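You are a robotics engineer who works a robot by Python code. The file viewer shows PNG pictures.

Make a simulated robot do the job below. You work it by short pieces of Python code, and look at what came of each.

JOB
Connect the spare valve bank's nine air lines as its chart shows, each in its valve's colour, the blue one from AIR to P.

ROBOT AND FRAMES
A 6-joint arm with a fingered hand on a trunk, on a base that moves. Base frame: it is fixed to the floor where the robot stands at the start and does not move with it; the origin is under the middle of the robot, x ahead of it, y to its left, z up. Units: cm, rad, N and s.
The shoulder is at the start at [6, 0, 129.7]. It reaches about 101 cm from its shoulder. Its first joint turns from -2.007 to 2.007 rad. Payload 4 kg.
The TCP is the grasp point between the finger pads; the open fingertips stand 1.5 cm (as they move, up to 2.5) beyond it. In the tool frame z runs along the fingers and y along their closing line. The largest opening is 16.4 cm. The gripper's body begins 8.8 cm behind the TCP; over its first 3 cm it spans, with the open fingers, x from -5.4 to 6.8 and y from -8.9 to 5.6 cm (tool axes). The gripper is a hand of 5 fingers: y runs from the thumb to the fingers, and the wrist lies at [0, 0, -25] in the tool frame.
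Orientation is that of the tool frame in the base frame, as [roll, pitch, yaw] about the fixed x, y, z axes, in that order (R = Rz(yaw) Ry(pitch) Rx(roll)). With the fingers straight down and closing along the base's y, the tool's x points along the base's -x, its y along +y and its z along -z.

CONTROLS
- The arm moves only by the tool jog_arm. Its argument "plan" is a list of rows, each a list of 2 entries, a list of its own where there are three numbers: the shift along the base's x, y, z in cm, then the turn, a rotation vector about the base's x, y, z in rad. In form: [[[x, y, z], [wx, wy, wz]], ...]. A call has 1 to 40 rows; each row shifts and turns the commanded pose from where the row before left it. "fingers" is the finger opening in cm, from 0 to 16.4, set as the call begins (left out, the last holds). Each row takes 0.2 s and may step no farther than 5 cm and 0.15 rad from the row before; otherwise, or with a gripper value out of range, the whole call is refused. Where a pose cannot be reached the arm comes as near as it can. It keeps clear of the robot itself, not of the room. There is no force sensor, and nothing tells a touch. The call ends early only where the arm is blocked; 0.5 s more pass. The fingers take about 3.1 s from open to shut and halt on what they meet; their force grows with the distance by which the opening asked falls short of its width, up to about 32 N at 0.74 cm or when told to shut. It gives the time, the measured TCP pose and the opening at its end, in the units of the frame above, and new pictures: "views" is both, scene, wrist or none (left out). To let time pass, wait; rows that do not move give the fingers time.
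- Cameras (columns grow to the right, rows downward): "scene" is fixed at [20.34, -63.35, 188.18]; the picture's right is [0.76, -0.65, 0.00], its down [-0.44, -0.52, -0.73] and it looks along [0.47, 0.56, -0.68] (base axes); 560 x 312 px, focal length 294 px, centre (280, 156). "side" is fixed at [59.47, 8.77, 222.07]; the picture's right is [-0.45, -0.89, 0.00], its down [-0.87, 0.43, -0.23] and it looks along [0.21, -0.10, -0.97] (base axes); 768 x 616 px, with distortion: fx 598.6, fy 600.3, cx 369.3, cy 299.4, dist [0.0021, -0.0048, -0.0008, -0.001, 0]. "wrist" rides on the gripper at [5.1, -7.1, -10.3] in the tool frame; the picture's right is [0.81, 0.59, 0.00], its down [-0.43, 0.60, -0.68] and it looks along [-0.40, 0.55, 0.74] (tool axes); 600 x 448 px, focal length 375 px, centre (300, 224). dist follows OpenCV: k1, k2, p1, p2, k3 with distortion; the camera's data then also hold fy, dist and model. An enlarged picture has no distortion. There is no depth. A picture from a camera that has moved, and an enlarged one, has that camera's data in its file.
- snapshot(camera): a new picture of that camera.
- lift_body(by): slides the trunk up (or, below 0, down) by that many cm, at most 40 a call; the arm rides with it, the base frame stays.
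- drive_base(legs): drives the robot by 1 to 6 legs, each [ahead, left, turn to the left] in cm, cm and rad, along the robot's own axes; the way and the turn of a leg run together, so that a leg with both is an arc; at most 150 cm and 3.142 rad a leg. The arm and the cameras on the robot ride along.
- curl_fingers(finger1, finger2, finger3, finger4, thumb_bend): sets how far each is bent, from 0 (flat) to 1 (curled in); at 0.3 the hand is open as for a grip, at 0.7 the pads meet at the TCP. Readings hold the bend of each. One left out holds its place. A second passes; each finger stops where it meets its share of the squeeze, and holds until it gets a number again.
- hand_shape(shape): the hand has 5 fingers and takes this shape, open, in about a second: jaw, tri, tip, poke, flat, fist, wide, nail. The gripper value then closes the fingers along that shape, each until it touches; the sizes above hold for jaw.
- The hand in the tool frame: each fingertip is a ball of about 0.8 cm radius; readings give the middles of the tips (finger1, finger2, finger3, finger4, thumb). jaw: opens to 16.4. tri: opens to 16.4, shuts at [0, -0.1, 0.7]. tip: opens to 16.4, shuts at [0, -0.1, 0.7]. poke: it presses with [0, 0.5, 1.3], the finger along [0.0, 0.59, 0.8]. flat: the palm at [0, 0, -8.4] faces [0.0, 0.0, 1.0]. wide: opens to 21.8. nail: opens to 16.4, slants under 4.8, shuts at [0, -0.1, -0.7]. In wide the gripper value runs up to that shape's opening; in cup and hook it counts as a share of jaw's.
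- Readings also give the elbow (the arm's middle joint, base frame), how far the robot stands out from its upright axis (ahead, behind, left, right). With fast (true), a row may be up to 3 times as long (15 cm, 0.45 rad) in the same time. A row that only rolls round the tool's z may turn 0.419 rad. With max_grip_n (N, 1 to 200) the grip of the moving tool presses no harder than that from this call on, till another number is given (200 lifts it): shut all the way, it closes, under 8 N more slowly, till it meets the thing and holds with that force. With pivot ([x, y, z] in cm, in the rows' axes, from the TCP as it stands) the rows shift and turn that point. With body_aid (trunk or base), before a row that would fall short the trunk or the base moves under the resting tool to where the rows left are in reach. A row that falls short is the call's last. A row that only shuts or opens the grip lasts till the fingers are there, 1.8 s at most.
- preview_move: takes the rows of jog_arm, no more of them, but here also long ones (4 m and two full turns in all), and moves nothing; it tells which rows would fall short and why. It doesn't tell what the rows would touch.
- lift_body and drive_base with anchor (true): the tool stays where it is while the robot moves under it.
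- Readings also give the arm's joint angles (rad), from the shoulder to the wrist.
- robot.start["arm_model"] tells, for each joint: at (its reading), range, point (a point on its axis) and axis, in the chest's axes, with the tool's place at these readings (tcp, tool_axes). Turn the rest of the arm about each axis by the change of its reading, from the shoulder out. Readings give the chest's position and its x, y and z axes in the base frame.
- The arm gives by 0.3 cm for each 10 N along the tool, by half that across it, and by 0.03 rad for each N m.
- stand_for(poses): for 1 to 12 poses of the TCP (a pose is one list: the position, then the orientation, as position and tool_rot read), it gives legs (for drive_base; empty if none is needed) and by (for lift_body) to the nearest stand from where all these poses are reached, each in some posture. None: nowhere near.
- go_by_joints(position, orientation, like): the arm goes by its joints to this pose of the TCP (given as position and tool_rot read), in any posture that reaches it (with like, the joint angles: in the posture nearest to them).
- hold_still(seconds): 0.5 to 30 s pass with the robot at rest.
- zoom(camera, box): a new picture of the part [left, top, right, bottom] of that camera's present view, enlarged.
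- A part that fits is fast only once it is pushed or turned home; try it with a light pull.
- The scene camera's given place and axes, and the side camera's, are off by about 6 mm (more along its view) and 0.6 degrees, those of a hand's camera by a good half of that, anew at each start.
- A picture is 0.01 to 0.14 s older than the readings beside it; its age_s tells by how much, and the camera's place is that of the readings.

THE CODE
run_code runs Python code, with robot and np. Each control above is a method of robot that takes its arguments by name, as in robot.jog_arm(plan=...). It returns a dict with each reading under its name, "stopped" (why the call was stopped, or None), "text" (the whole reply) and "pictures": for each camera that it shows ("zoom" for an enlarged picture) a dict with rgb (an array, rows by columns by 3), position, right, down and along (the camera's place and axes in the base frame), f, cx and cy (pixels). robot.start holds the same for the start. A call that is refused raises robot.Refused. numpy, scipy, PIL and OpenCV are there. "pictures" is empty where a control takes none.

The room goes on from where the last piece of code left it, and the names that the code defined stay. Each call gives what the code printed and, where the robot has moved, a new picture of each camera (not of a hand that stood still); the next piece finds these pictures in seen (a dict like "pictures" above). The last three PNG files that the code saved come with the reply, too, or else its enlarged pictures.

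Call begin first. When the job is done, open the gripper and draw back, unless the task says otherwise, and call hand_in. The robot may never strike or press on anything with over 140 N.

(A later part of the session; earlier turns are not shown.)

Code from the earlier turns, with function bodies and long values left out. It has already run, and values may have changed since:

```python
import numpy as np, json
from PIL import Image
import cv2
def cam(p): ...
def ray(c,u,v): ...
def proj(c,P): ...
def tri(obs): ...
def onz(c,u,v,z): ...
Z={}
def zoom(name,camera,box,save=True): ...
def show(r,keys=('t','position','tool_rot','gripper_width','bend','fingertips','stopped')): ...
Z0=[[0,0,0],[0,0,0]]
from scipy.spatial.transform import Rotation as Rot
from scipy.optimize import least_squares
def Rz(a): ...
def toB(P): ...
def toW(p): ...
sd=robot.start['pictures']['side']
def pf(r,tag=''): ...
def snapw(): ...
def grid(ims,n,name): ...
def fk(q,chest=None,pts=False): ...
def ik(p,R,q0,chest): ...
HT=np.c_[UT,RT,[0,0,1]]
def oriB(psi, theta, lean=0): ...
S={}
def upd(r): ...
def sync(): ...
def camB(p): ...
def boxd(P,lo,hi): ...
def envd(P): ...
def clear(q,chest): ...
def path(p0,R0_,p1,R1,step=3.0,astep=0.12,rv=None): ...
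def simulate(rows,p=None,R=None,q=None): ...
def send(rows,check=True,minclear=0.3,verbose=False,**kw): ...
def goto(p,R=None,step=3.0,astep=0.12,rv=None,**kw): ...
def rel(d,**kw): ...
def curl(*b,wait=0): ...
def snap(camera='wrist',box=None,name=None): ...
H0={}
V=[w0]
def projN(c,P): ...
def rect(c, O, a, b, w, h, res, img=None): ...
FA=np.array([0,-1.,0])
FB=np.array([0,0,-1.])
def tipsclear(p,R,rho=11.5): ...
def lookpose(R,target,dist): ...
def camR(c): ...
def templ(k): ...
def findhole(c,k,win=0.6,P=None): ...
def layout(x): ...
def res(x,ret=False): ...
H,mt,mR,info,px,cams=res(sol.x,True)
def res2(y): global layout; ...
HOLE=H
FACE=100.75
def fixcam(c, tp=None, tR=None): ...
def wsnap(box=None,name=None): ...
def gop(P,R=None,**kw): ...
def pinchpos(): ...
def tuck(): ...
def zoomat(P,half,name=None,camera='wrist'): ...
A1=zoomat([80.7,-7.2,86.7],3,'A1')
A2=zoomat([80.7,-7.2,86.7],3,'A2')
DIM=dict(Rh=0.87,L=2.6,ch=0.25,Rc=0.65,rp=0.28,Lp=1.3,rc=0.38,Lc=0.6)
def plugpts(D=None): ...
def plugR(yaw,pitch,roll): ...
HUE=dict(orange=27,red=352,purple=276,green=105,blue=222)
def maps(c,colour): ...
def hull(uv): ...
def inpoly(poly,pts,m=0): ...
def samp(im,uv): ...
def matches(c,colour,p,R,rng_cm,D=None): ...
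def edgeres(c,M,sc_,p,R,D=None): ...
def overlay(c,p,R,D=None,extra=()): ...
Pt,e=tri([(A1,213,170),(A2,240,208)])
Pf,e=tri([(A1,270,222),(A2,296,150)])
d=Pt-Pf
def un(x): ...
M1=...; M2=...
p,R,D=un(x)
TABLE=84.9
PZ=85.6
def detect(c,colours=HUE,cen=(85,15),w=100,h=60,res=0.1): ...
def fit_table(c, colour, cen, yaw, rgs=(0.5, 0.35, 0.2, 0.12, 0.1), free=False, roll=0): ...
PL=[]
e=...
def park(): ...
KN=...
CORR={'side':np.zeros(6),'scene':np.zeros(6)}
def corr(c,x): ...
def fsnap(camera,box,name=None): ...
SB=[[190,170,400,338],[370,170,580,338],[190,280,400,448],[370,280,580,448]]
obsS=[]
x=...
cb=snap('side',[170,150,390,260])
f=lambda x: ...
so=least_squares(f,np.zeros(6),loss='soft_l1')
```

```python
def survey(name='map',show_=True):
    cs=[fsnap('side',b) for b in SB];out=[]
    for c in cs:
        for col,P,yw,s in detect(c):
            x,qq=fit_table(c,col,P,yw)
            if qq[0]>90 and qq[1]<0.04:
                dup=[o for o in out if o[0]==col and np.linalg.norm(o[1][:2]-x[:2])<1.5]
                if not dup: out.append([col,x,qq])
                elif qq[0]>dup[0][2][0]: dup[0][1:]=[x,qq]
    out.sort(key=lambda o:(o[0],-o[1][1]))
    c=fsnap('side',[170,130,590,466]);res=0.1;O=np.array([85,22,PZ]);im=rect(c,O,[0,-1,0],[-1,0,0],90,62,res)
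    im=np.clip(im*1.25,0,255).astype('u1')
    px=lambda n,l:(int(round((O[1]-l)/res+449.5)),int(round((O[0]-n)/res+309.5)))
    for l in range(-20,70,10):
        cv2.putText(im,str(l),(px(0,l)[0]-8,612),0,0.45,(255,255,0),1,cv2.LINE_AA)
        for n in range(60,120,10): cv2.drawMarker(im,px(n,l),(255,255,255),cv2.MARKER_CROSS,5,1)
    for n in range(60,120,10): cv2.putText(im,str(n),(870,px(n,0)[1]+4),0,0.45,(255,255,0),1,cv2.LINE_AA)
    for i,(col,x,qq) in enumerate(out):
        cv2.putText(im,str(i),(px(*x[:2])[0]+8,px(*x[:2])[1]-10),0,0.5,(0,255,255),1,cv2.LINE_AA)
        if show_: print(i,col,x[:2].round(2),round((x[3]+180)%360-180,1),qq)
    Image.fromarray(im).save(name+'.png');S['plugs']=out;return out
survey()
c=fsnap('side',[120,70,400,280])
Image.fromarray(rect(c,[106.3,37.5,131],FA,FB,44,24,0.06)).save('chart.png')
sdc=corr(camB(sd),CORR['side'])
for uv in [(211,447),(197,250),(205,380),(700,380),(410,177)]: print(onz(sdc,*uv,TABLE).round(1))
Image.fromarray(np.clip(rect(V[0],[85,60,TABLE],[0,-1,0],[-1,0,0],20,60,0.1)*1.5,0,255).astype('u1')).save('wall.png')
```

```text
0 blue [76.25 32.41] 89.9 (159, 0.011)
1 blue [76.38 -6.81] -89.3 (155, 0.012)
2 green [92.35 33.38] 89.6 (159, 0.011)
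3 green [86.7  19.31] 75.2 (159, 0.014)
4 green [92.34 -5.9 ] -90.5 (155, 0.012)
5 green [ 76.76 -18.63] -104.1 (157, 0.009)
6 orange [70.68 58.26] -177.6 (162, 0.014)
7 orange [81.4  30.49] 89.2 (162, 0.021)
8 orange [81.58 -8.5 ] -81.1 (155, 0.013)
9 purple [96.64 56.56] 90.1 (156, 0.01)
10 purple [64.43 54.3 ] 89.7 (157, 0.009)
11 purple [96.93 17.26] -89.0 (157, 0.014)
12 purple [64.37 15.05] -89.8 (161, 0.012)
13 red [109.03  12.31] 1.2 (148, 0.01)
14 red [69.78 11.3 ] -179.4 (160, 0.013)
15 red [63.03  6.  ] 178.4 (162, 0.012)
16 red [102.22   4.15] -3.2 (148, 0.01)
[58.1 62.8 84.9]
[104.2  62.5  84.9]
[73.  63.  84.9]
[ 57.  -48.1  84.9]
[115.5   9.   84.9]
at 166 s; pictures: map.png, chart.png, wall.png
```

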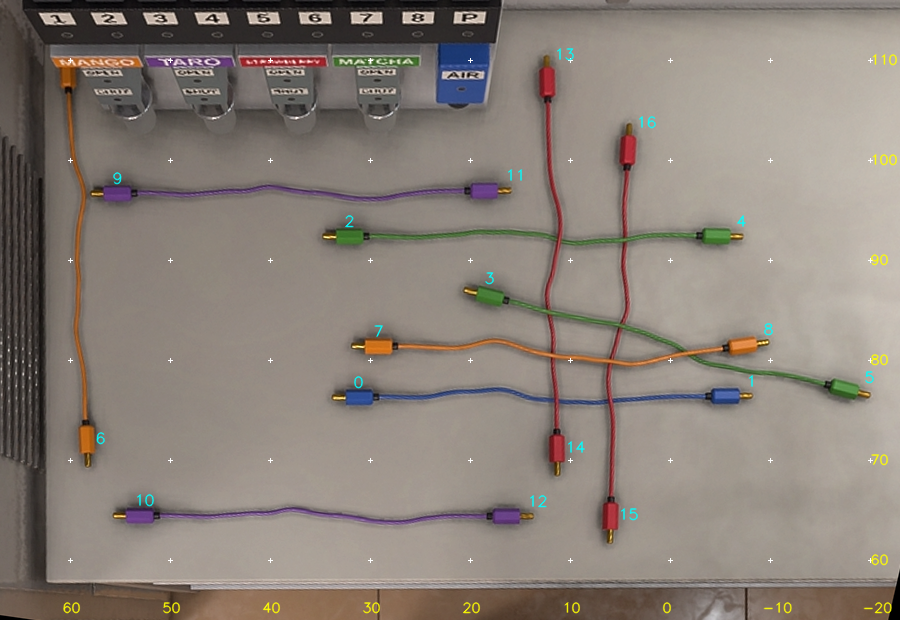

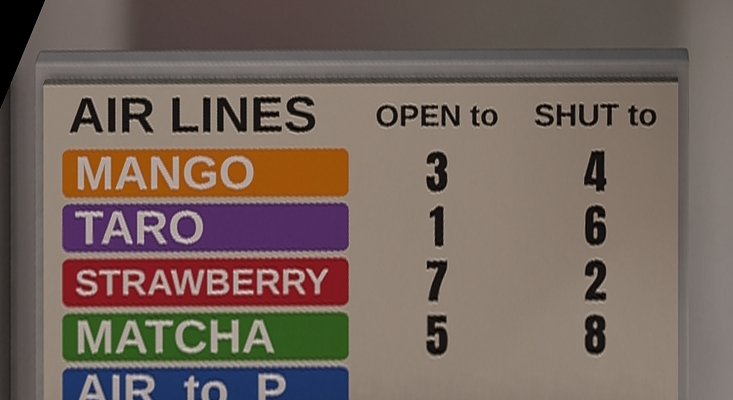

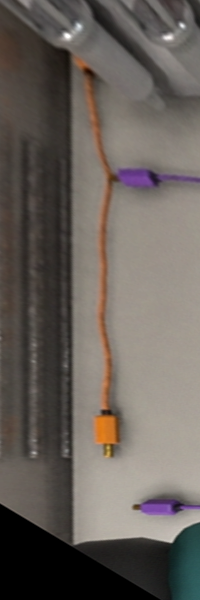

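```python
WALL=62.0
def envd(P):
    ds={'table':boxd(P,(57,-200,0),(120,63,TABLE)),'wall':boxd(P,(50,WALL,0),(120,150,220)),'bank':boxd(P,(FACE,18.5,0),(120,57,120.5)),
        'chart':boxd(P,(105.5,17.5,0),(120,58.5,142)),'back':115.3-P[0],'shelf':boxd(P,(91,-200,134),(120,15.5,220))}
    k=min(ds,key=ds.get);return ds[k],k
def fv(yaw): return np.array([np.cos(np.radians(yaw)),np.sin(np.radians(yaw)),0])
def settle(t=0.5): return upd(robot.hold_still(seconds=t))
UP=np.array([0,0,1.])
x8=np.array([81.62,-8.45,PZ,-81.6,0,0])
curl(.63,None,.63,None,None)
R=oriB(x8[3],42);G=x8[:3]-1.75*fv(x8[3]);G[2]=85.82
gop(G+[0,0,8]-3*fv(x8[3]),R)
gop(G+[0,0,2.5]-3*fv(x8[3]),R,verbose=True);settle()
c=zoomat(x8[:3]-fv(x8[3]),3);x,qq=fit_table(c,'orange',x8[:3]-1.375*fv(x8[3]),x8[3],free=True);print(x,qq)
ims=[overlay(c,x[:3],plugR(*x[3:]))]
gop(G+[0,0,2],R);gop(G,R,step=0.7,verbose=True);pf(settle())
c=zoomat(x8[:3]-fv(x8[3]),3);ims.append(overlay(c,x[:3],plugR(*x[3:]),extra=[c['tp']+c['tR']@np.array(t) for t in S['r']['fingertips']]))
print([ (c['tp']+c['tR']@np.array(t)).round(2) for t in S['r']['fingertips']])
grid(ims,2,'o.png')
```

```text
at [81.   -3.58 89.19] dev [0.09 0.07 0.02] [-0.002 -0.004 -0.   ] q [-0.21  0.88  0.    1.75 -1.04  0.89 -0.04] None
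[ 81.654  -8.485  85.66  -81.715  -0.113  -2.163] (125, 0.003)
at [81.46 -6.48 86.65] dev [ 0.11  0.14 -0.02] [-0.001 -0.003 -0.   ] q [-0.16  0.94  0.    1.72 -1.1   0.85 -0.02] None
 [0.64, 0.8, 0.64, 0.91, 1.0] [[1.92, -0.87, 0.57], [-0.38, -0.69, -0.81], [-1.31, 1.69, 0.6], [1.59, 0.41, -2.87], [-0.09, 2.98, -4.57]]
[array([79.42, -6.89, 86.01]), array([81.36, -6.57, 87.85]), array([83.48, -6.18, 85.89]), array([79.99, -3.84, 88.  ]), array([82.54, -1.49, 88.54])]
at 174 s; pictures: scene, wrist, side, o.png
```

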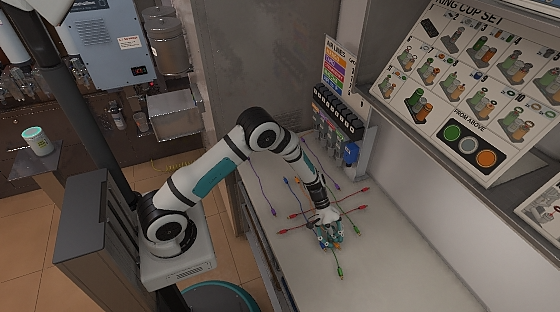

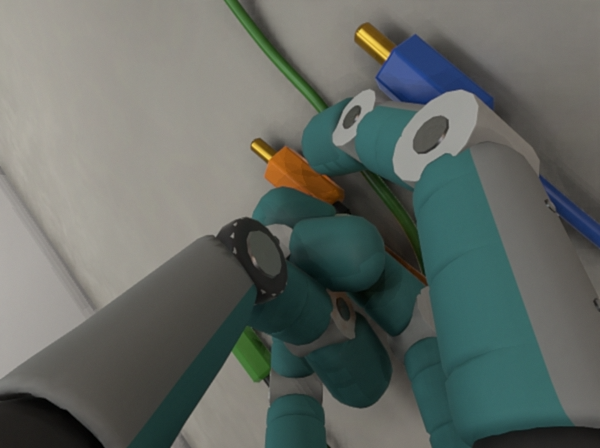

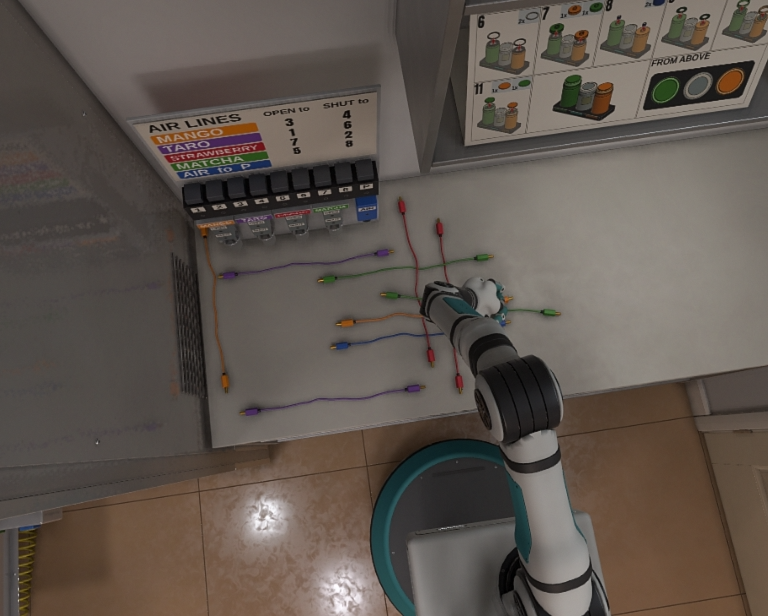

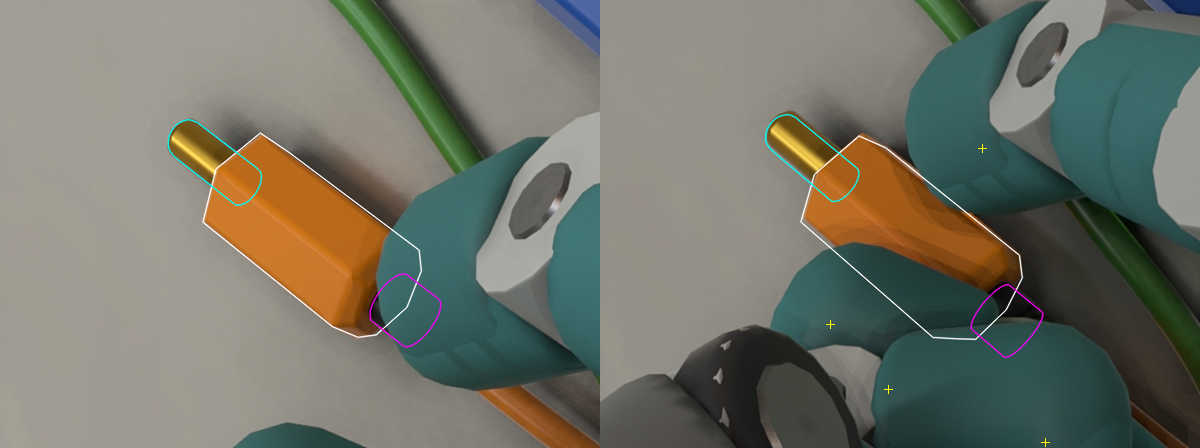

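```python
pf(curl(.71,None,.71,None,None,wait=0.5))
ims=[zoomat(x8[:3]-fv(x8[3]),3)['rgb']]
rel([0,0,2],step=0.7);pf(settle());ims.append(zoomat(pinchpos()+fv(x8[3]),3)['rgb'])
rel([0,0,8],step=1.5);pf(settle());ims.append(zoomat(pinchpos()+fv(x8[3]),3)['rgb'])
grid(ims,3,'o.png')
```

```text
[0.7, 0.8, 0.64, 0.91, 1.0] [[0.7, -0.2, 0.65], [-0.38, -0.69, -0.81], [-1.28, 1.36, 0.91], [1.59, 0.41, -2.87], [-0.09, 2.98, -4.57]]
 [0.71, 0.8, 0.69, 0.91, 1.0] [[0.7, -0.33, 0.6], [-0.38, -0.69, -0.81], [-0.53, 0.76, 0.78], [1.59, 0.41, -2.87], [-0.05, 2.96, -4.74]]
 [0.71, 0.8, 0.69, 0.91, 1.0] [[0.7, -0.33, 0.6], [-0.38, -0.69, -0.81], [-0.53, 0.76, 0.78], [1.67, 0.35, -3.0], [-0.04, 2.98, -4.6]]
at 180 s; pictures: scene, wrist, side, o.png
```

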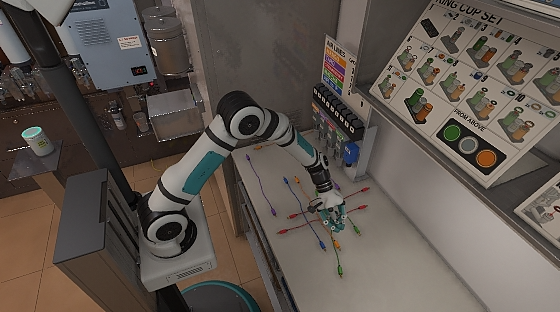

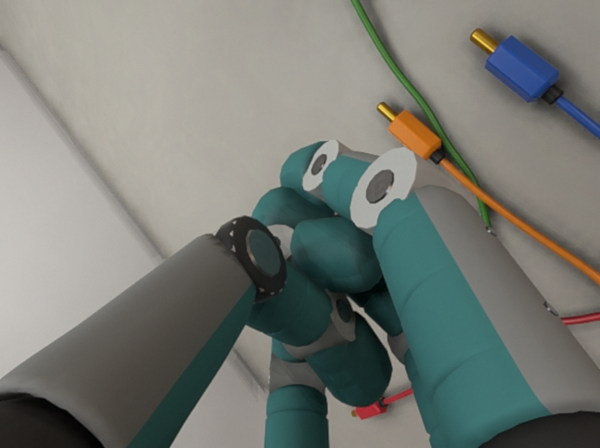

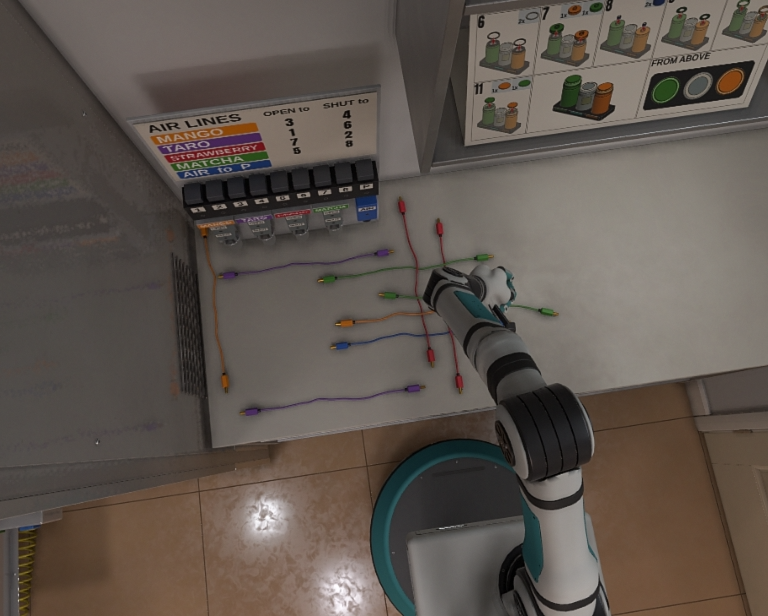

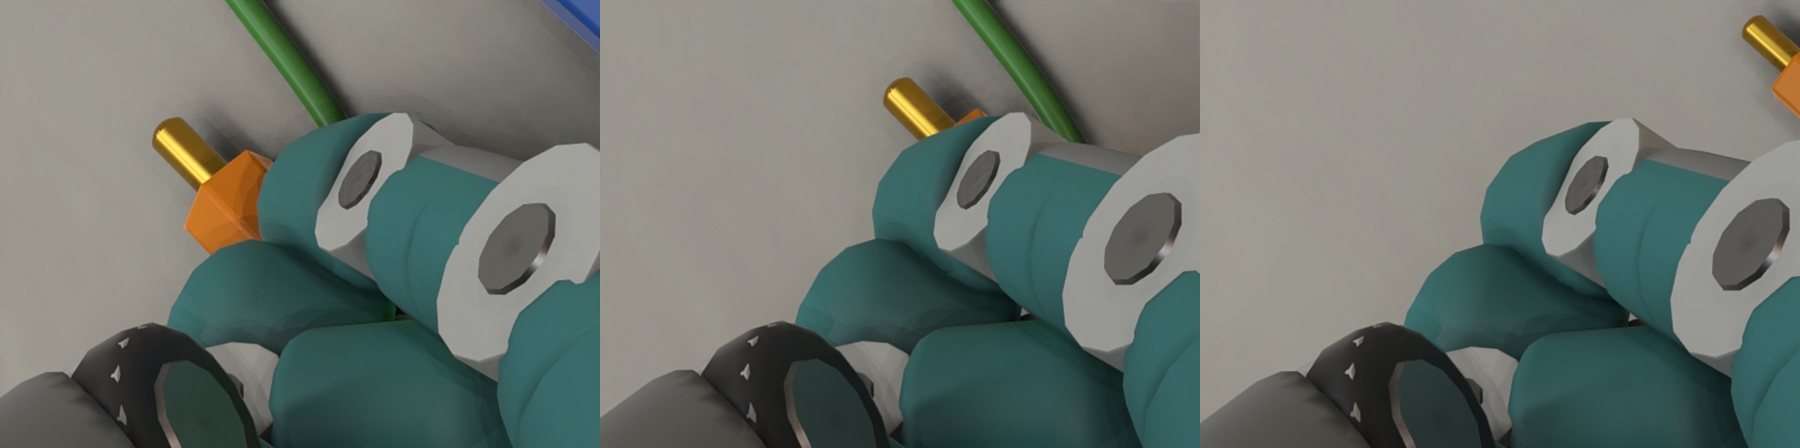

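```python
curl(.62,None,.62,None,None)
x12=np.array([64.37,15.1,PZ,-90,0,0])
def tips(): return np.array([S['p']+S['R']@np.array(t) for t in S['r']['fingertips']])
def tiph():
    T=np.array(S['r']['fingertips'])@HT;return 'f1(u,r,s)',T[0].round(2),'f3',T[2].round(2)
R=oriB(x12[3],42);G=x12[:3]-1.5*fv(x12[3]);G[2]=85.75
gop(G+[0,0,8]-3*fv(x12[3]),R,verbose=True)
gop(G+[0,0,2.5]-3*fv(x12[3]),R);settle()
c=zoomat(x12[:3]-fv(x12[3]),3);x,qq=fit_table(c,'purple',x12[:3]-1.375*fv(x12[3]),x12[3],free=True);print(x,qq,tiph())
G=x[:3]-1.5*fv(x[3]);G[2]=85.75
gop(G+[0,0,2],R);gop(G,R,step=0.7,verbose=True);settle();print(tiph(),tips()[[0,2]].round(2))
ims=[zoomat(x[:3]-fv(x[3]),3)['rgb']]
for b in (.645,.66,.67,.68,.70):
    r=curl(b,None,b,None,None);print(b,r['bend'],tiph(),tips()[[0,2]].round(2).tolist(),(S['p']-S['cp']).round(2))
    ims.append(zoomat(x[:3]-fv(x[3]),3)['rgb'])
grid(ims,3,'o.png')
```

```text
at [64.38 19.94 94.61] dev [0.01 0.24 0.01] [-0.006 -0.007  0.003] q [-0.75  0.73  0.    1.86 -0.57  1.17  0.2 ] None
[ 64.524  14.911  85.528 -91.223   1.767  -1.122] (128, 0.005) ('f1(u,r,s)', array([-0.69,  2.26,  0.66]), 'f3', array([-0.84, -2.28,  0.71]))
at [64.67 16.65 86.74] dev [0.11 0.15 0.14] [-0.004 -0.003  0.004] q [-0.7   0.89  0.    1.85 -0.65  1.03  0.27] None
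('f1(u,r,s)', array([-0.76,  2.28,  0.62]), 'f3', array([-0.66, -2.24,  0.71])) [[62.44 16.58 85.93]
 [66.96 16.45 85.95]]
0.645 [0.67, 0.8, 0.66, 0.91, 1.0] ('f1(u,r,s)', array([-0.4 ,  1.42,  0.63]), 'f3', array([-0.5 , -1.41,  0.73])) [[63.2, 16.4, 86.07], [66.03, 16.41, 85.94]] [0.05 0.02 0.21]
0.66 [0.66, 0.8, 0.66, 0.91, 1.0] ('f1(u,r,s)', array([-0.3 ,  1.48,  0.71]), 'f3', array([-0.36, -1.47,  0.66])) [[63.22, 16.36, 86.02], [66.18, 16.45, 86.03]] [0.14 0.11 0.15]
0.67 [0.67, 0.8, 0.66, 0.91, 1.0] ('f1(u,r,s)', array([-0.34,  1.35,  0.7 ]), 'f3', array([-0.49, -1.53,  0.68])) [[63.23, 16.37, 85.91], [66.11, 16.5, 85.83]] [0.01 0.08 0.06]
0.68 [0.69, 0.8, 0.66, 0.91, 1.0] ('f1(u,r,s)', array([-0.67,  0.94,  0.52]), 'f3', array([-0.54, -1.63,  0.72])) [[63.71, 16.62, 86.0], [66.27, 16.39, 85.95]] [ 0.08 -0.03  0.24]
0.7 [0.66, 0.8, 0.67, 0.91, 1.0] ('f1(u,r,s)', array([-0.27,  1.41,  0.8 ]), 'f3', array([ 0.08, -1.25,  0.92])) [[63.24, 16.3, 85.96], [65.9, 15.96, 86.12]] [0.09 0.13 0.14]
at 193 s; pictures: scene, wrist, side, o.png
```

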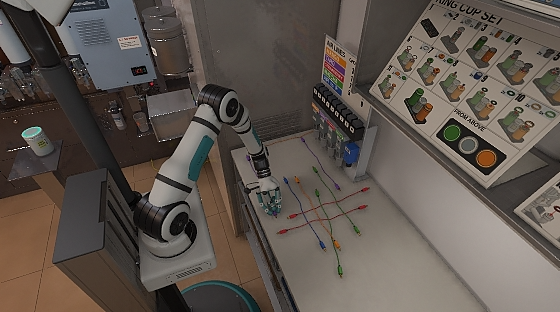

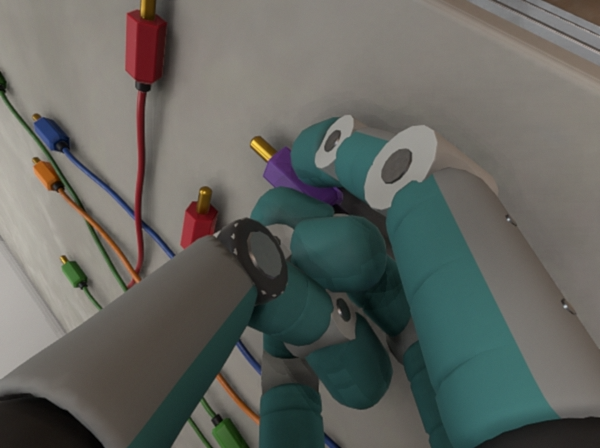

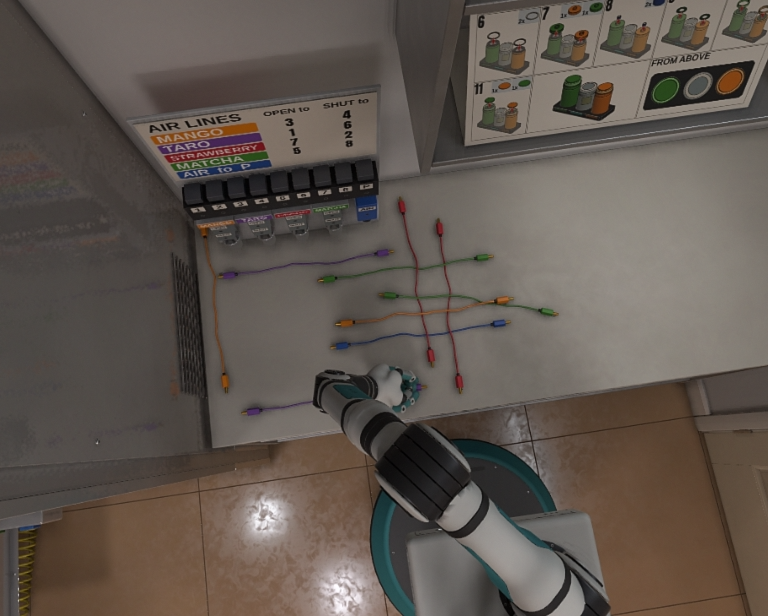

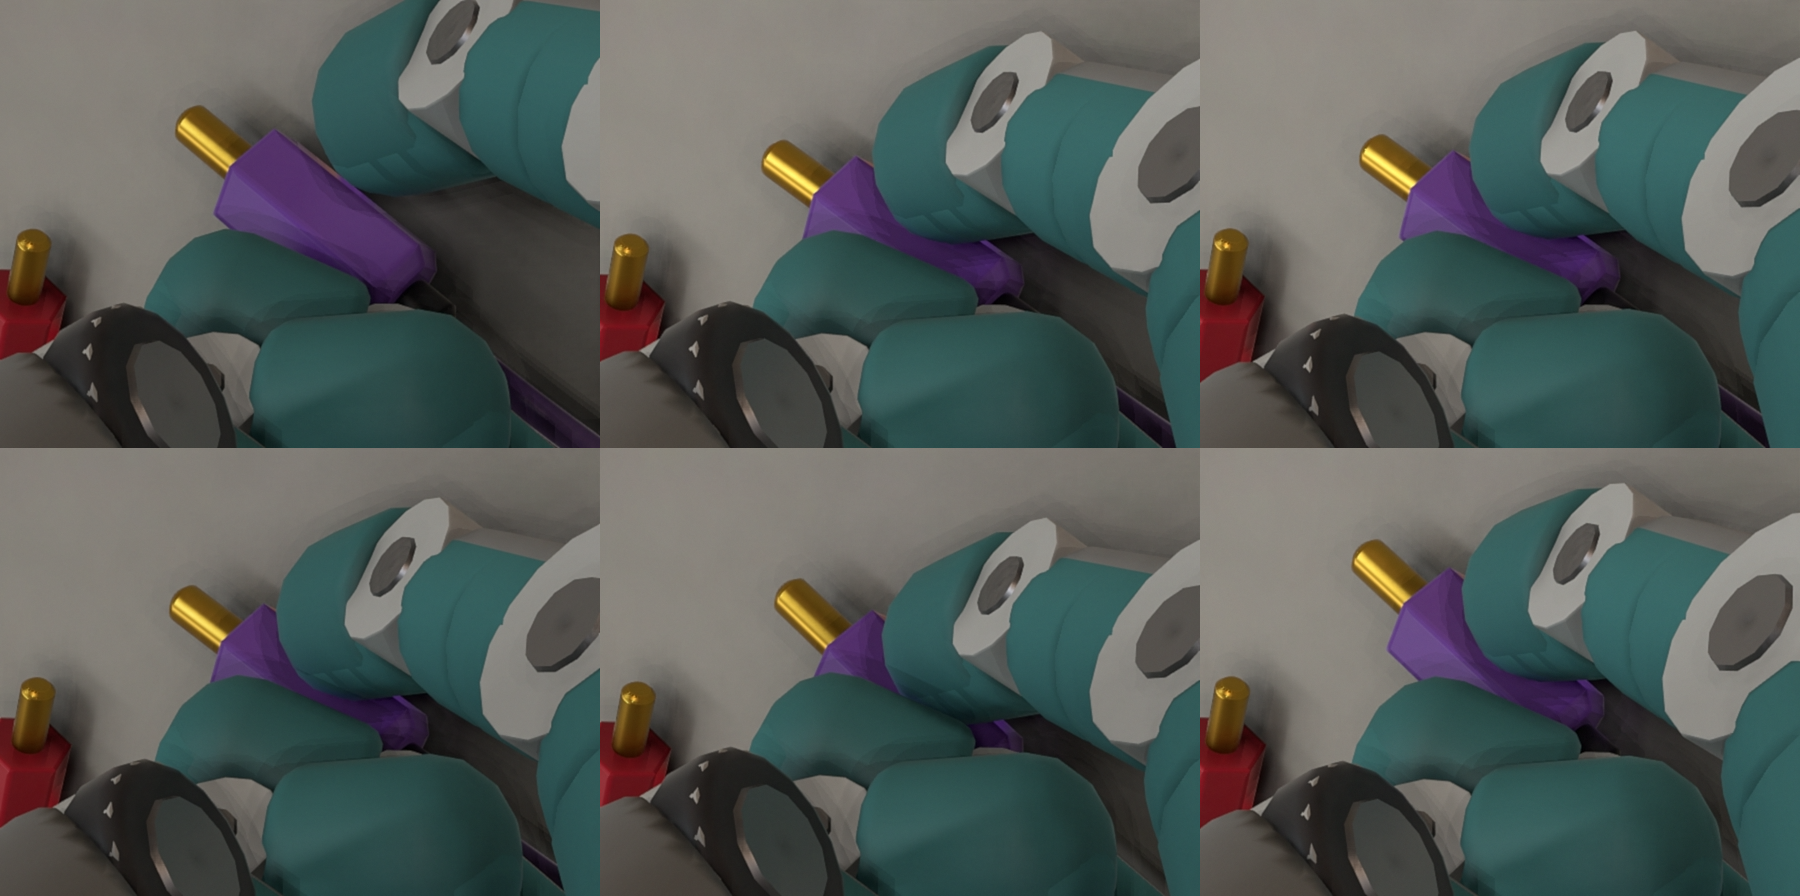

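```python
ims=[]
for dz in (0.6,1.5,4):
    rel([0,0,dz],step=0.6);settle();print(tiph(),S['r']['bend']);ims.append(zoomat(pinchpos()+0.5*fv(-90),3)['rgb'])
c=fsnap('scene',[235,170,315,230]);ims.append(c['rgb'])
grid(ims,2,'o.png')
```

```text
('f1(u,r,s)', array([0.64, 0.95, 0.53]), 'f3', array([ 0.51, -0.68,  0.78])) [0.7, 0.8, 0.7, 0.91, 1.0]
('f1(u,r,s)', array([0.57, 0.86, 0.64]), 'f3', array([ 0.63, -0.67,  0.81])) [0.7, 0.8, 0.7, 0.91, 1.0]
('f1(u,r,s)', array([-0.19,  0.82,  0.68]), 'f3', array([ 0.51, -0.57,  0.8 ])) [0.7, 0.8, 0.7, 0.91, 1.0]
at 198 s; pictures: scene, wrist, side, o.png
```

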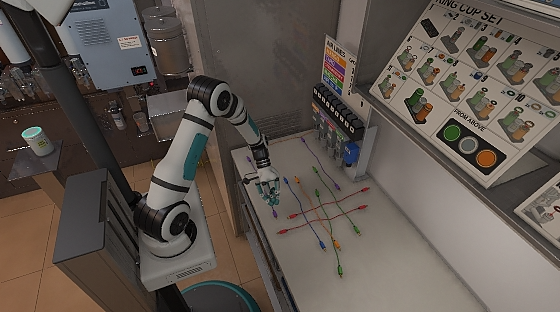

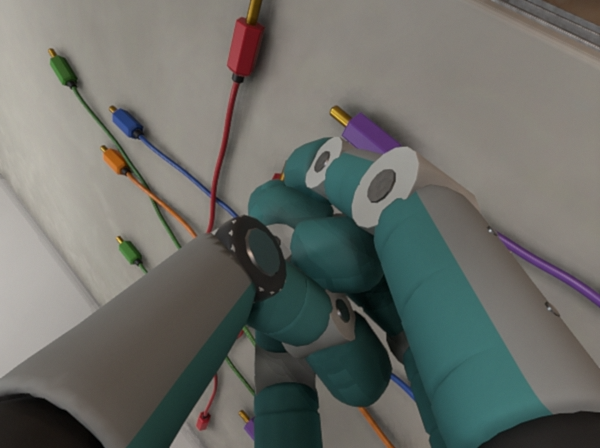

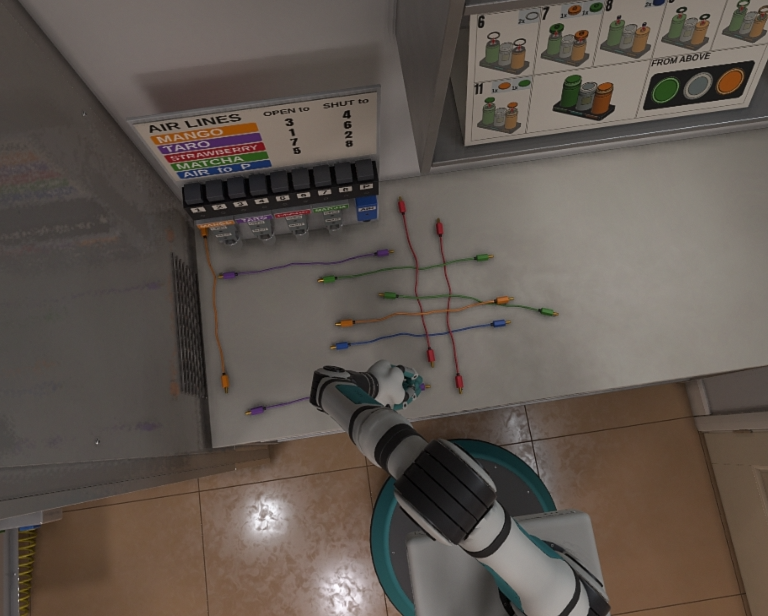

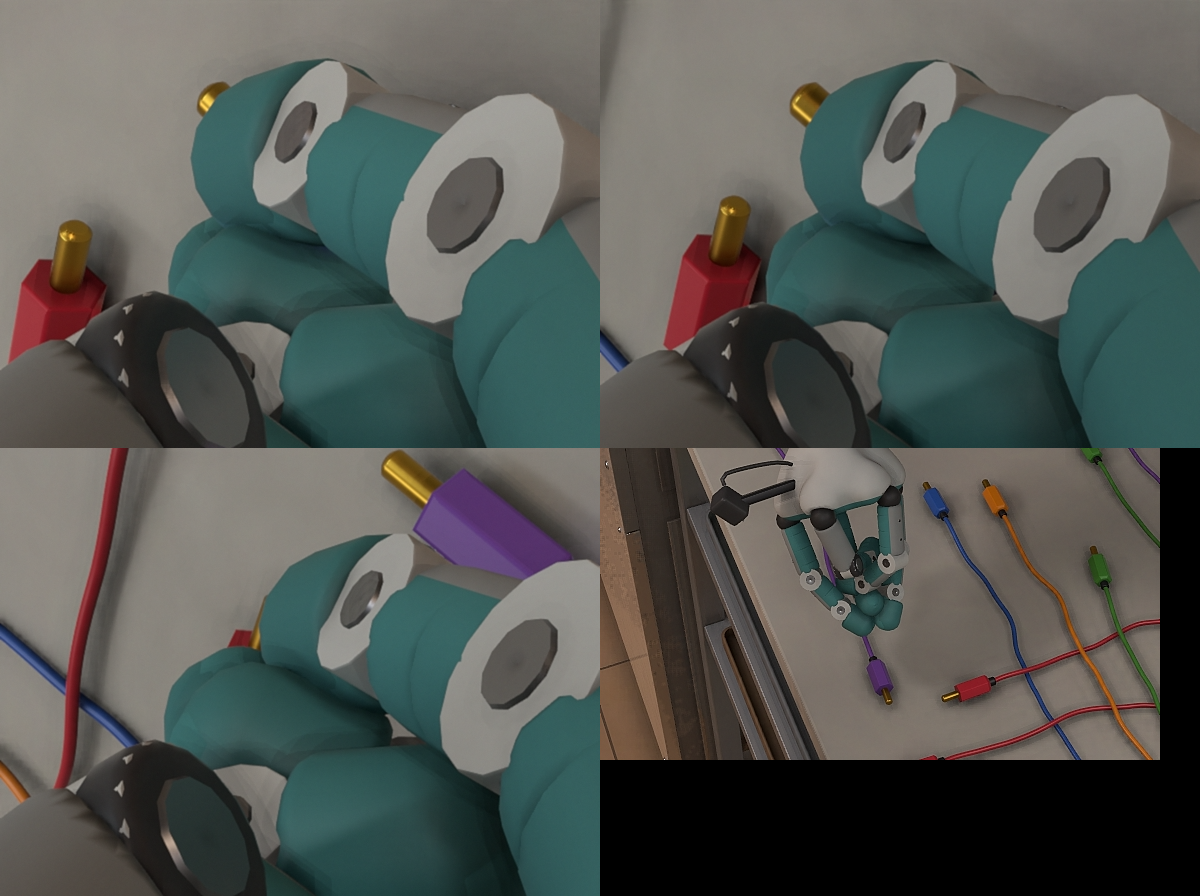

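```python
def setgrip(n): return upd(robot.jog_arm(plan=[Z0],max_grip_n=n))
def locate(col,guess,yaw,R,back=3,up=2.6):
    G=np.array([guess[0],guess[1],PZ])
    gop(G+[0,0,up]-(back+1.5)*fv(yaw),R);settle()
    c=zoomat(G-fv(yaw),3.5)
    ds=[d for d in detect(c,[col],cen=G[:2],w=14,h=14)]
    if ds:
        d=min(ds,key=lambda d:np.linalg.norm(d[1][:2]-G[:2]));cen,yw=d[1],d[2]
        if abs((yw-yaw+180)%360-180)>40: yw=yaw
    else: cen,yw=G-1.375*fv(yaw),yaw
    x,qq=fit_table(c,col,cen,yw);x[3]=yaw+(x[3]-yaw+180)%360-180;S['loc']=overlay(c,x[:3],plugR(*x[3:]))
    return x,qq
curl(.62,None,.62,None,None);setgrip(6)
x,qq=locate('purple',[64.4,13.8],-90,oriB(-90,42));print(x,qq)
R=oriB(x[3],42);G=x[:3]-1.5*fv(x[3]);G[2]=85.75
gop(G+[0,0,2],R);gop(G,R,step=0.7,verbose=True);settle();print(tiph(),tips()[[0,2]].round(2))
ims=[S['loc']]
r=curl(.69,None,.69,None,None,wait=1);print(r['bend'],tiph(),tips()[[0,2]].round(2).tolist(),(S['p']-S['cp']).round(2))
ims.append(zoomat(x[:3]-fv(x[3]),3)['rgb'])
for dz in (0.6,1.5,4):
    rel([0,0,dz],step=0.6);settle();print(tiph(),S['r']['bend']);ims.append(zoomat(pinchpos()+0.5*fv(-90),3)['rgb'])
c=fsnap('scene',[235,170,315,230]);ims.append(c['rgb'])
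grid(ims,3,'o.png')
```

```text
[ 64.486  13.703  85.598 -94.505   0.3     2.421] (128, 0.003)
at [64.74 15.44 86.79] dev [0.13 0.14 0.19] [-0.008 -0.004  0.005] q [-0.66  0.89  0.    1.84 -0.62  1.04  0.28] None
('f1(u,r,s)', array([-0.6 ,  2.27,  0.63]), 'f3', array([-0.6 , -2.24,  0.5 ])) [[62.5  15.63 85.92]
 [67.   15.37 86.02]]
[0.63, 0.79, 0.64, 0.9, 1.0] ('f1(u,r,s)', array([-0.48,  2.19,  0.64]), 'f3', array([-0.57, -2.11,  0.61])) [[62.6, 15.42, 85.93], [66.89, 15.19, 85.9]] [0.17 0.04 0.13]
('f1(u,r,s)', array([-0.6 ,  2.26,  0.73]), 'f3', array([-0.68, -2.24,  0.73])) [0.62, 0.79, 0.62, 0.9, 1.0]
('f1(u,r,s)', array([-0.6 ,  2.26,  0.73]), 'f3', array([-0.68, -2.24,  0.73])) [0.62, 0.79, 0.62, 0.9, 1.0]
('f1(u,r,s)', array([-0.6 ,  2.26,  0.73]), 'f3', array([-0.68, -2.24,  0.73])) [0.62, 0.79, 0.62, 0.9, 1.0]
at 211 s; pictures: scene, wrist, side, o.png
```

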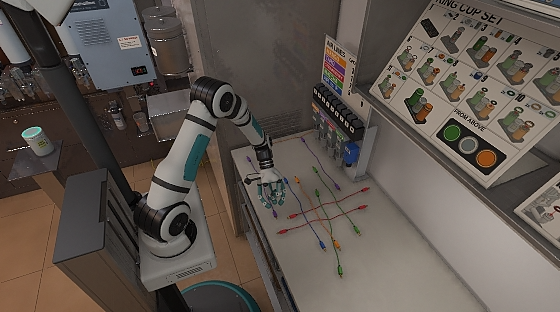

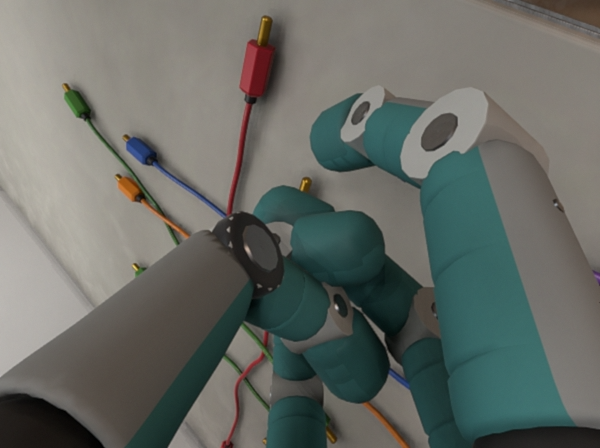

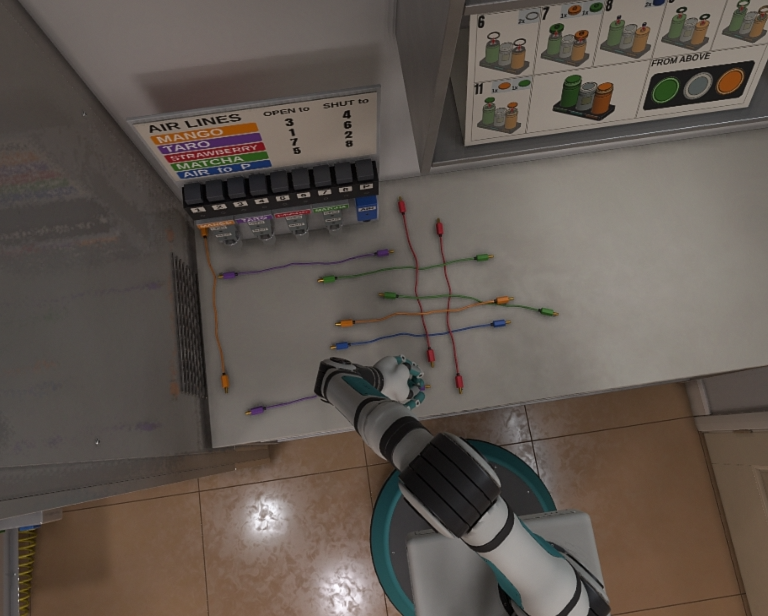

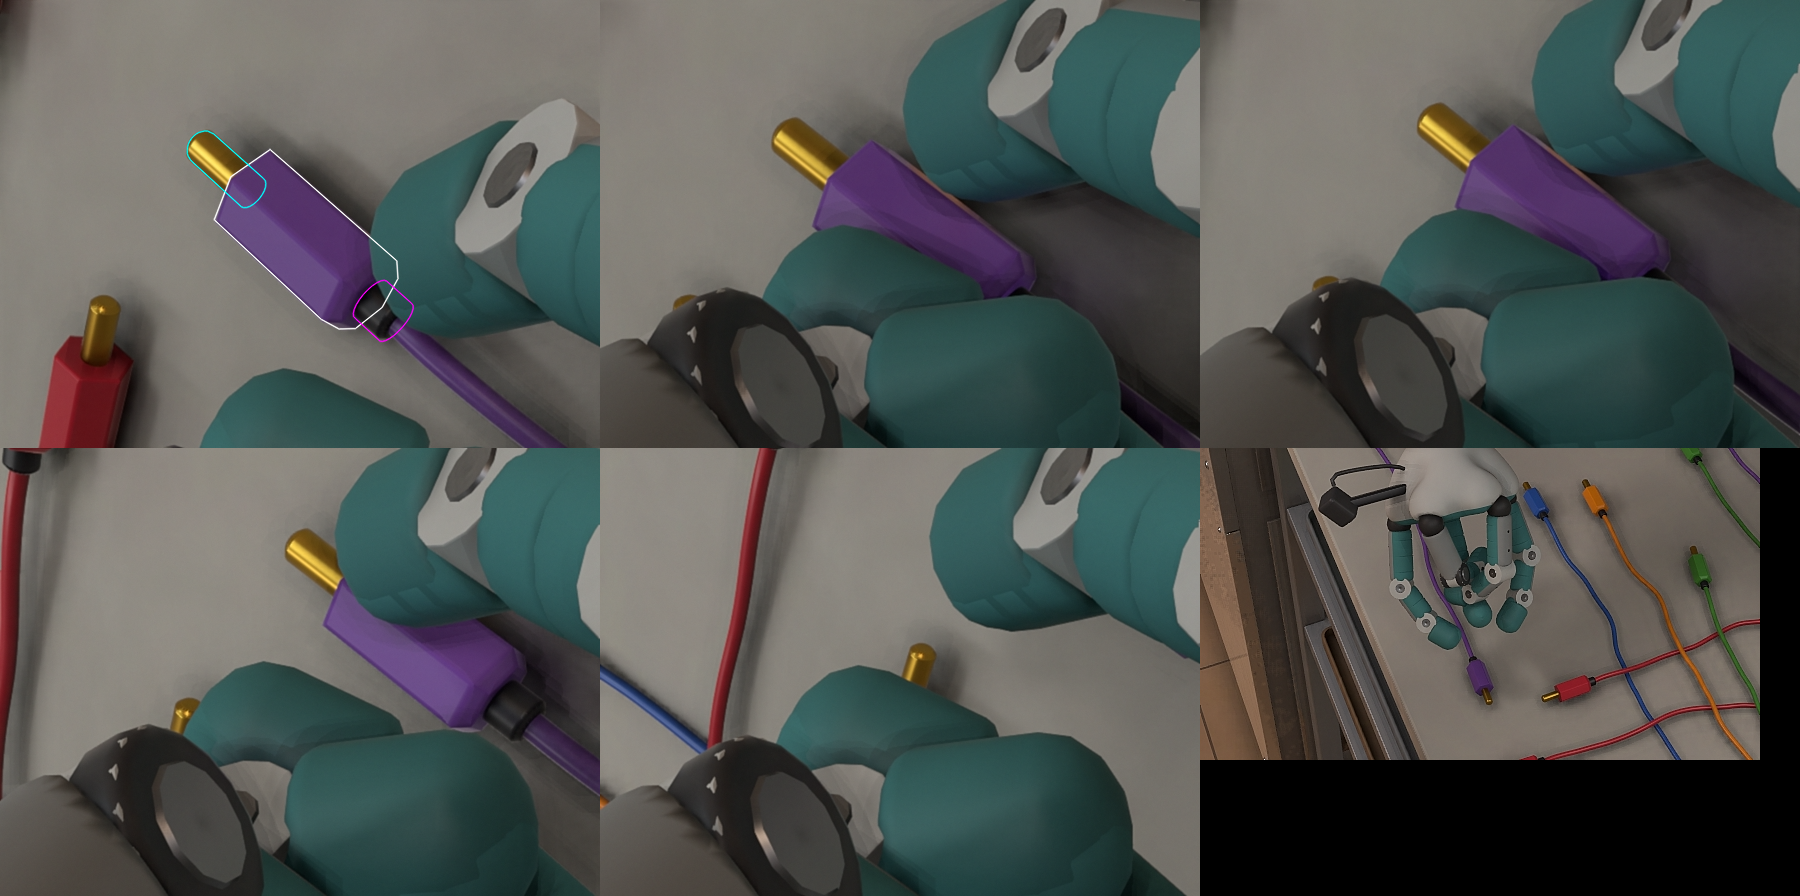

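```python
G[2]=86.08
gop(G+[0,0,2],R);gop(G,R,step=0.7,verbose=True);settle();print(tiph(),tips()[[0,2]].round(2))
ims=[]
r=curl(.69,None,.69,None,None,wait=1);print(r['bend'],tiph(),tips()[[0,2]].round(2).tolist(),(S['p']-S['cp']).round(2))
ims.append(zoomat(x[:3]-fv(x[3]),3)['rgb'])
for dz in (0.6,1.5,4):
    rel([0,0,dz],step=0.6);settle();print(tiph(),S['r']['bend']);ims.append(zoomat(pinchpos()+0.5*fv(-90),3)['rgb'])
c=fsnap('scene',[235,170,315,230]);ims.append(c['rgb'])
grid(ims,3,'o.png')
```

```text
at [64.82 15.33 86.9 ] dev [ 0.2   0.04 -0.03] [-0.005 -0.004  0.004] q [-0.66  0.89  0.    1.84 -0.62  1.04  0.28] None
('f1(u,r,s)', array([-0.6 ,  2.26,  0.73]), 'f3', array([-0.65, -2.19,  0.63])) [[62.58 15.45 85.94]
 [67.02 15.22 86.  ]]
[0.64, 0.79, 0.64, 0.9, 1.0] ('f1(u,r,s)', array([-0.67,  1.9 ,  0.65]), 'f3', array([-0.7 , -2.04,  0.63])) [[62.91, 15.52, 85.96], [66.85, 15.28, 85.95]] [ 0.19  0.04 -0.04]
('f1(u,r,s)', array([-0.84,  1.9 ,  0.55]), 'f3', array([-0.7 , -2.04,  0.63])) [0.64, 0.79, 0.64, 0.9, 1.0]
('f1(u,r,s)', array([-0.84,  1.9 ,  0.55]), 'f3', array([-0.7 , -2.04,  0.63])) [0.64, 0.79, 0.64, 0.9, 1.0]
('f1(u,r,s)', array([-0.84,  1.9 ,  0.55]), 'f3', array([-0.7 , -2.04,  0.63])) [0.64, 0.79, 0.64, 0.9, 1.0]
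at 221 s; pictures: scene, wrist, side, o.png
```

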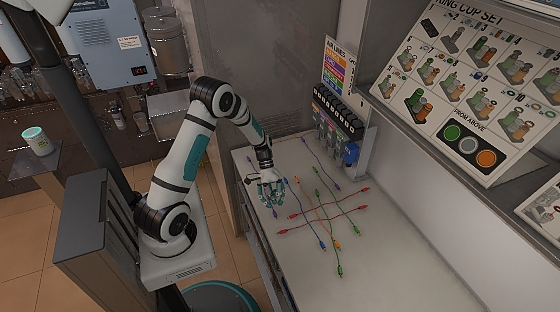

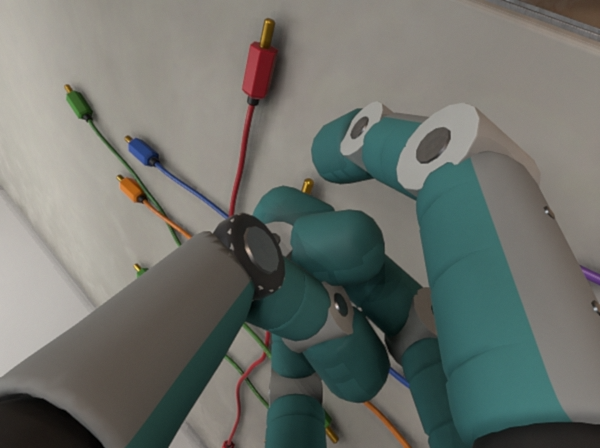

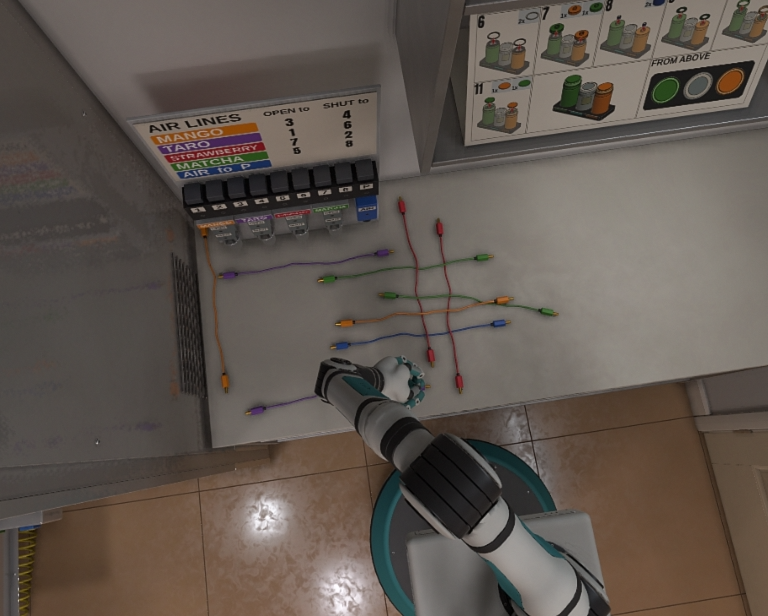

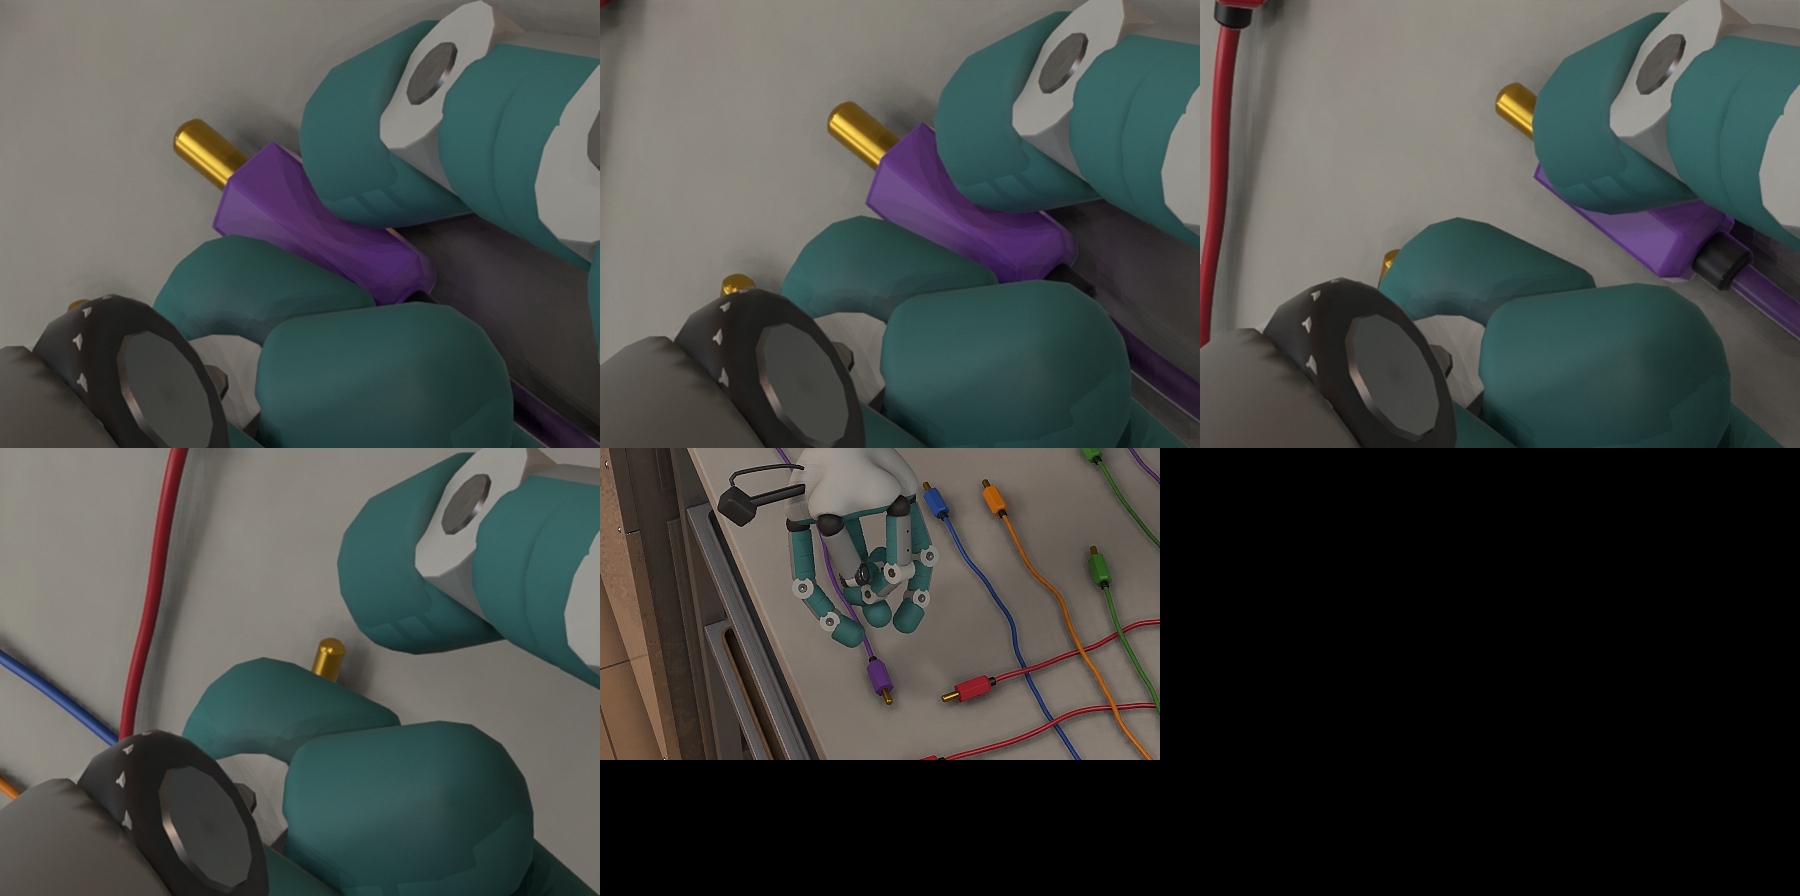

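```python
for n in (6,10,16):
    setgrip(n);curl(.6,None,.6,None,None)
    r=curl(.67,None,.67,None,None);print(n,r['t'],r['bend'],tiph());r=settle(1.5);print('   ',r['bend'],tiph())
    r=curl(.67,None,.67,None,None);print('   again',r['bend'],tiph())
print(r['text'])
Image.new('RGB',(8,8)).save('x.png')
```

```text
6 224.5 [0.63, 0.79, 0.62, 0.9, 1.0] ('f1(u,r,s)', array([-0.59,  2.14,  0.63]), 'f3', array([-0.77, -2.24,  0.66]))
    [0.67, 0.79, 0.66, 0.9, 1.0] ('f1(u,r,s)', array([-0.52,  1.4 ,  0.7 ]), 'f3', array([-0.45, -1.6 ,  0.69]))
   again [0.67, 0.79, 0.67, 0.9, 1.0] ('f1(u,r,s)', array([-0.44,  1.24,  0.68]), 'f3', array([-0.39, -1.28,  0.63]))
10 230.6 [0.66, 0.79, 0.66, 0.9, 1.0] ('f1(u,r,s)', array([-0.47,  1.48,  0.65]), 'f3', array([-0.45, -1.53,  0.7 ]))
    [0.67, 0.79, 0.67, 0.9, 1.0] ('f1(u,r,s)', array([-0.55,  1.43,  0.72]), 'f3', array([-0.44, -1.25,  0.69]))
   again [0.67, 0.79, 0.67, 0.9, 1.0] ('f1(u,r,s)', array([-0.55,  1.43,  0.72]), 'f3', array([-0.44, -1.25,  0.69]))
16 236.3 [0.67, 0.8, 0.67, 0.91, 1.0] ('f1(u,r,s)', array([-0.55,  1.43,  0.65]), 'f3', array([-0.45, -1.38,  0.75]))
    [0.67, 0.8, 0.67, 0.91, 1.0] ('f1(u,r,s)', array([-0.55,  1.43,  0.65]), 'f3', array([-0.45, -1.38,  0.75]))
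   again [0.67, 0.8, 0.67, 0.91, 1.0] ('f1(u,r,s)', array([-0.55,  1.43,  0.65]), 'f3', array([-0.45, -1.38,  0.75]))
t: 239.1
position: [66.15, -5.61, 92.86]
tool_rot: [-2.508, 0.408, 2.257]
gripper_width: 4.94
shape: fingers
bend: [0.67, 0.8, 0.67, 0.91, 1.0]
fingertips: [[1.48, -0.39, 0.65], [-0.5, -0.55, -0.88], [-0.85, 1.17, 0.75], [1.72, 0.4, -2.97], [-0.07, 2.97, -4.58]]
joint angles: [-0.658, 0.738, 0.0, 1.908, -0.593, 1.115, 0.225]
elbow: [50.87, 2.44, 145.2]
trunk travel left (down, up): [-74.5, 24.5]
robot x, y, heading: [19.73, -4.84, -0.32]
stands out: [50.6, 31.1, 36.9, 30.8]
chest position: [20.39, -4.51, 121.7]
chest axes: [[0.9484, -0.317, -0.0013], [0.317, 0.9484, -0.002], [0.0019, 0.0015, 1.0]]
at 239 s; pictures: scene, wrist, side, x.png
```

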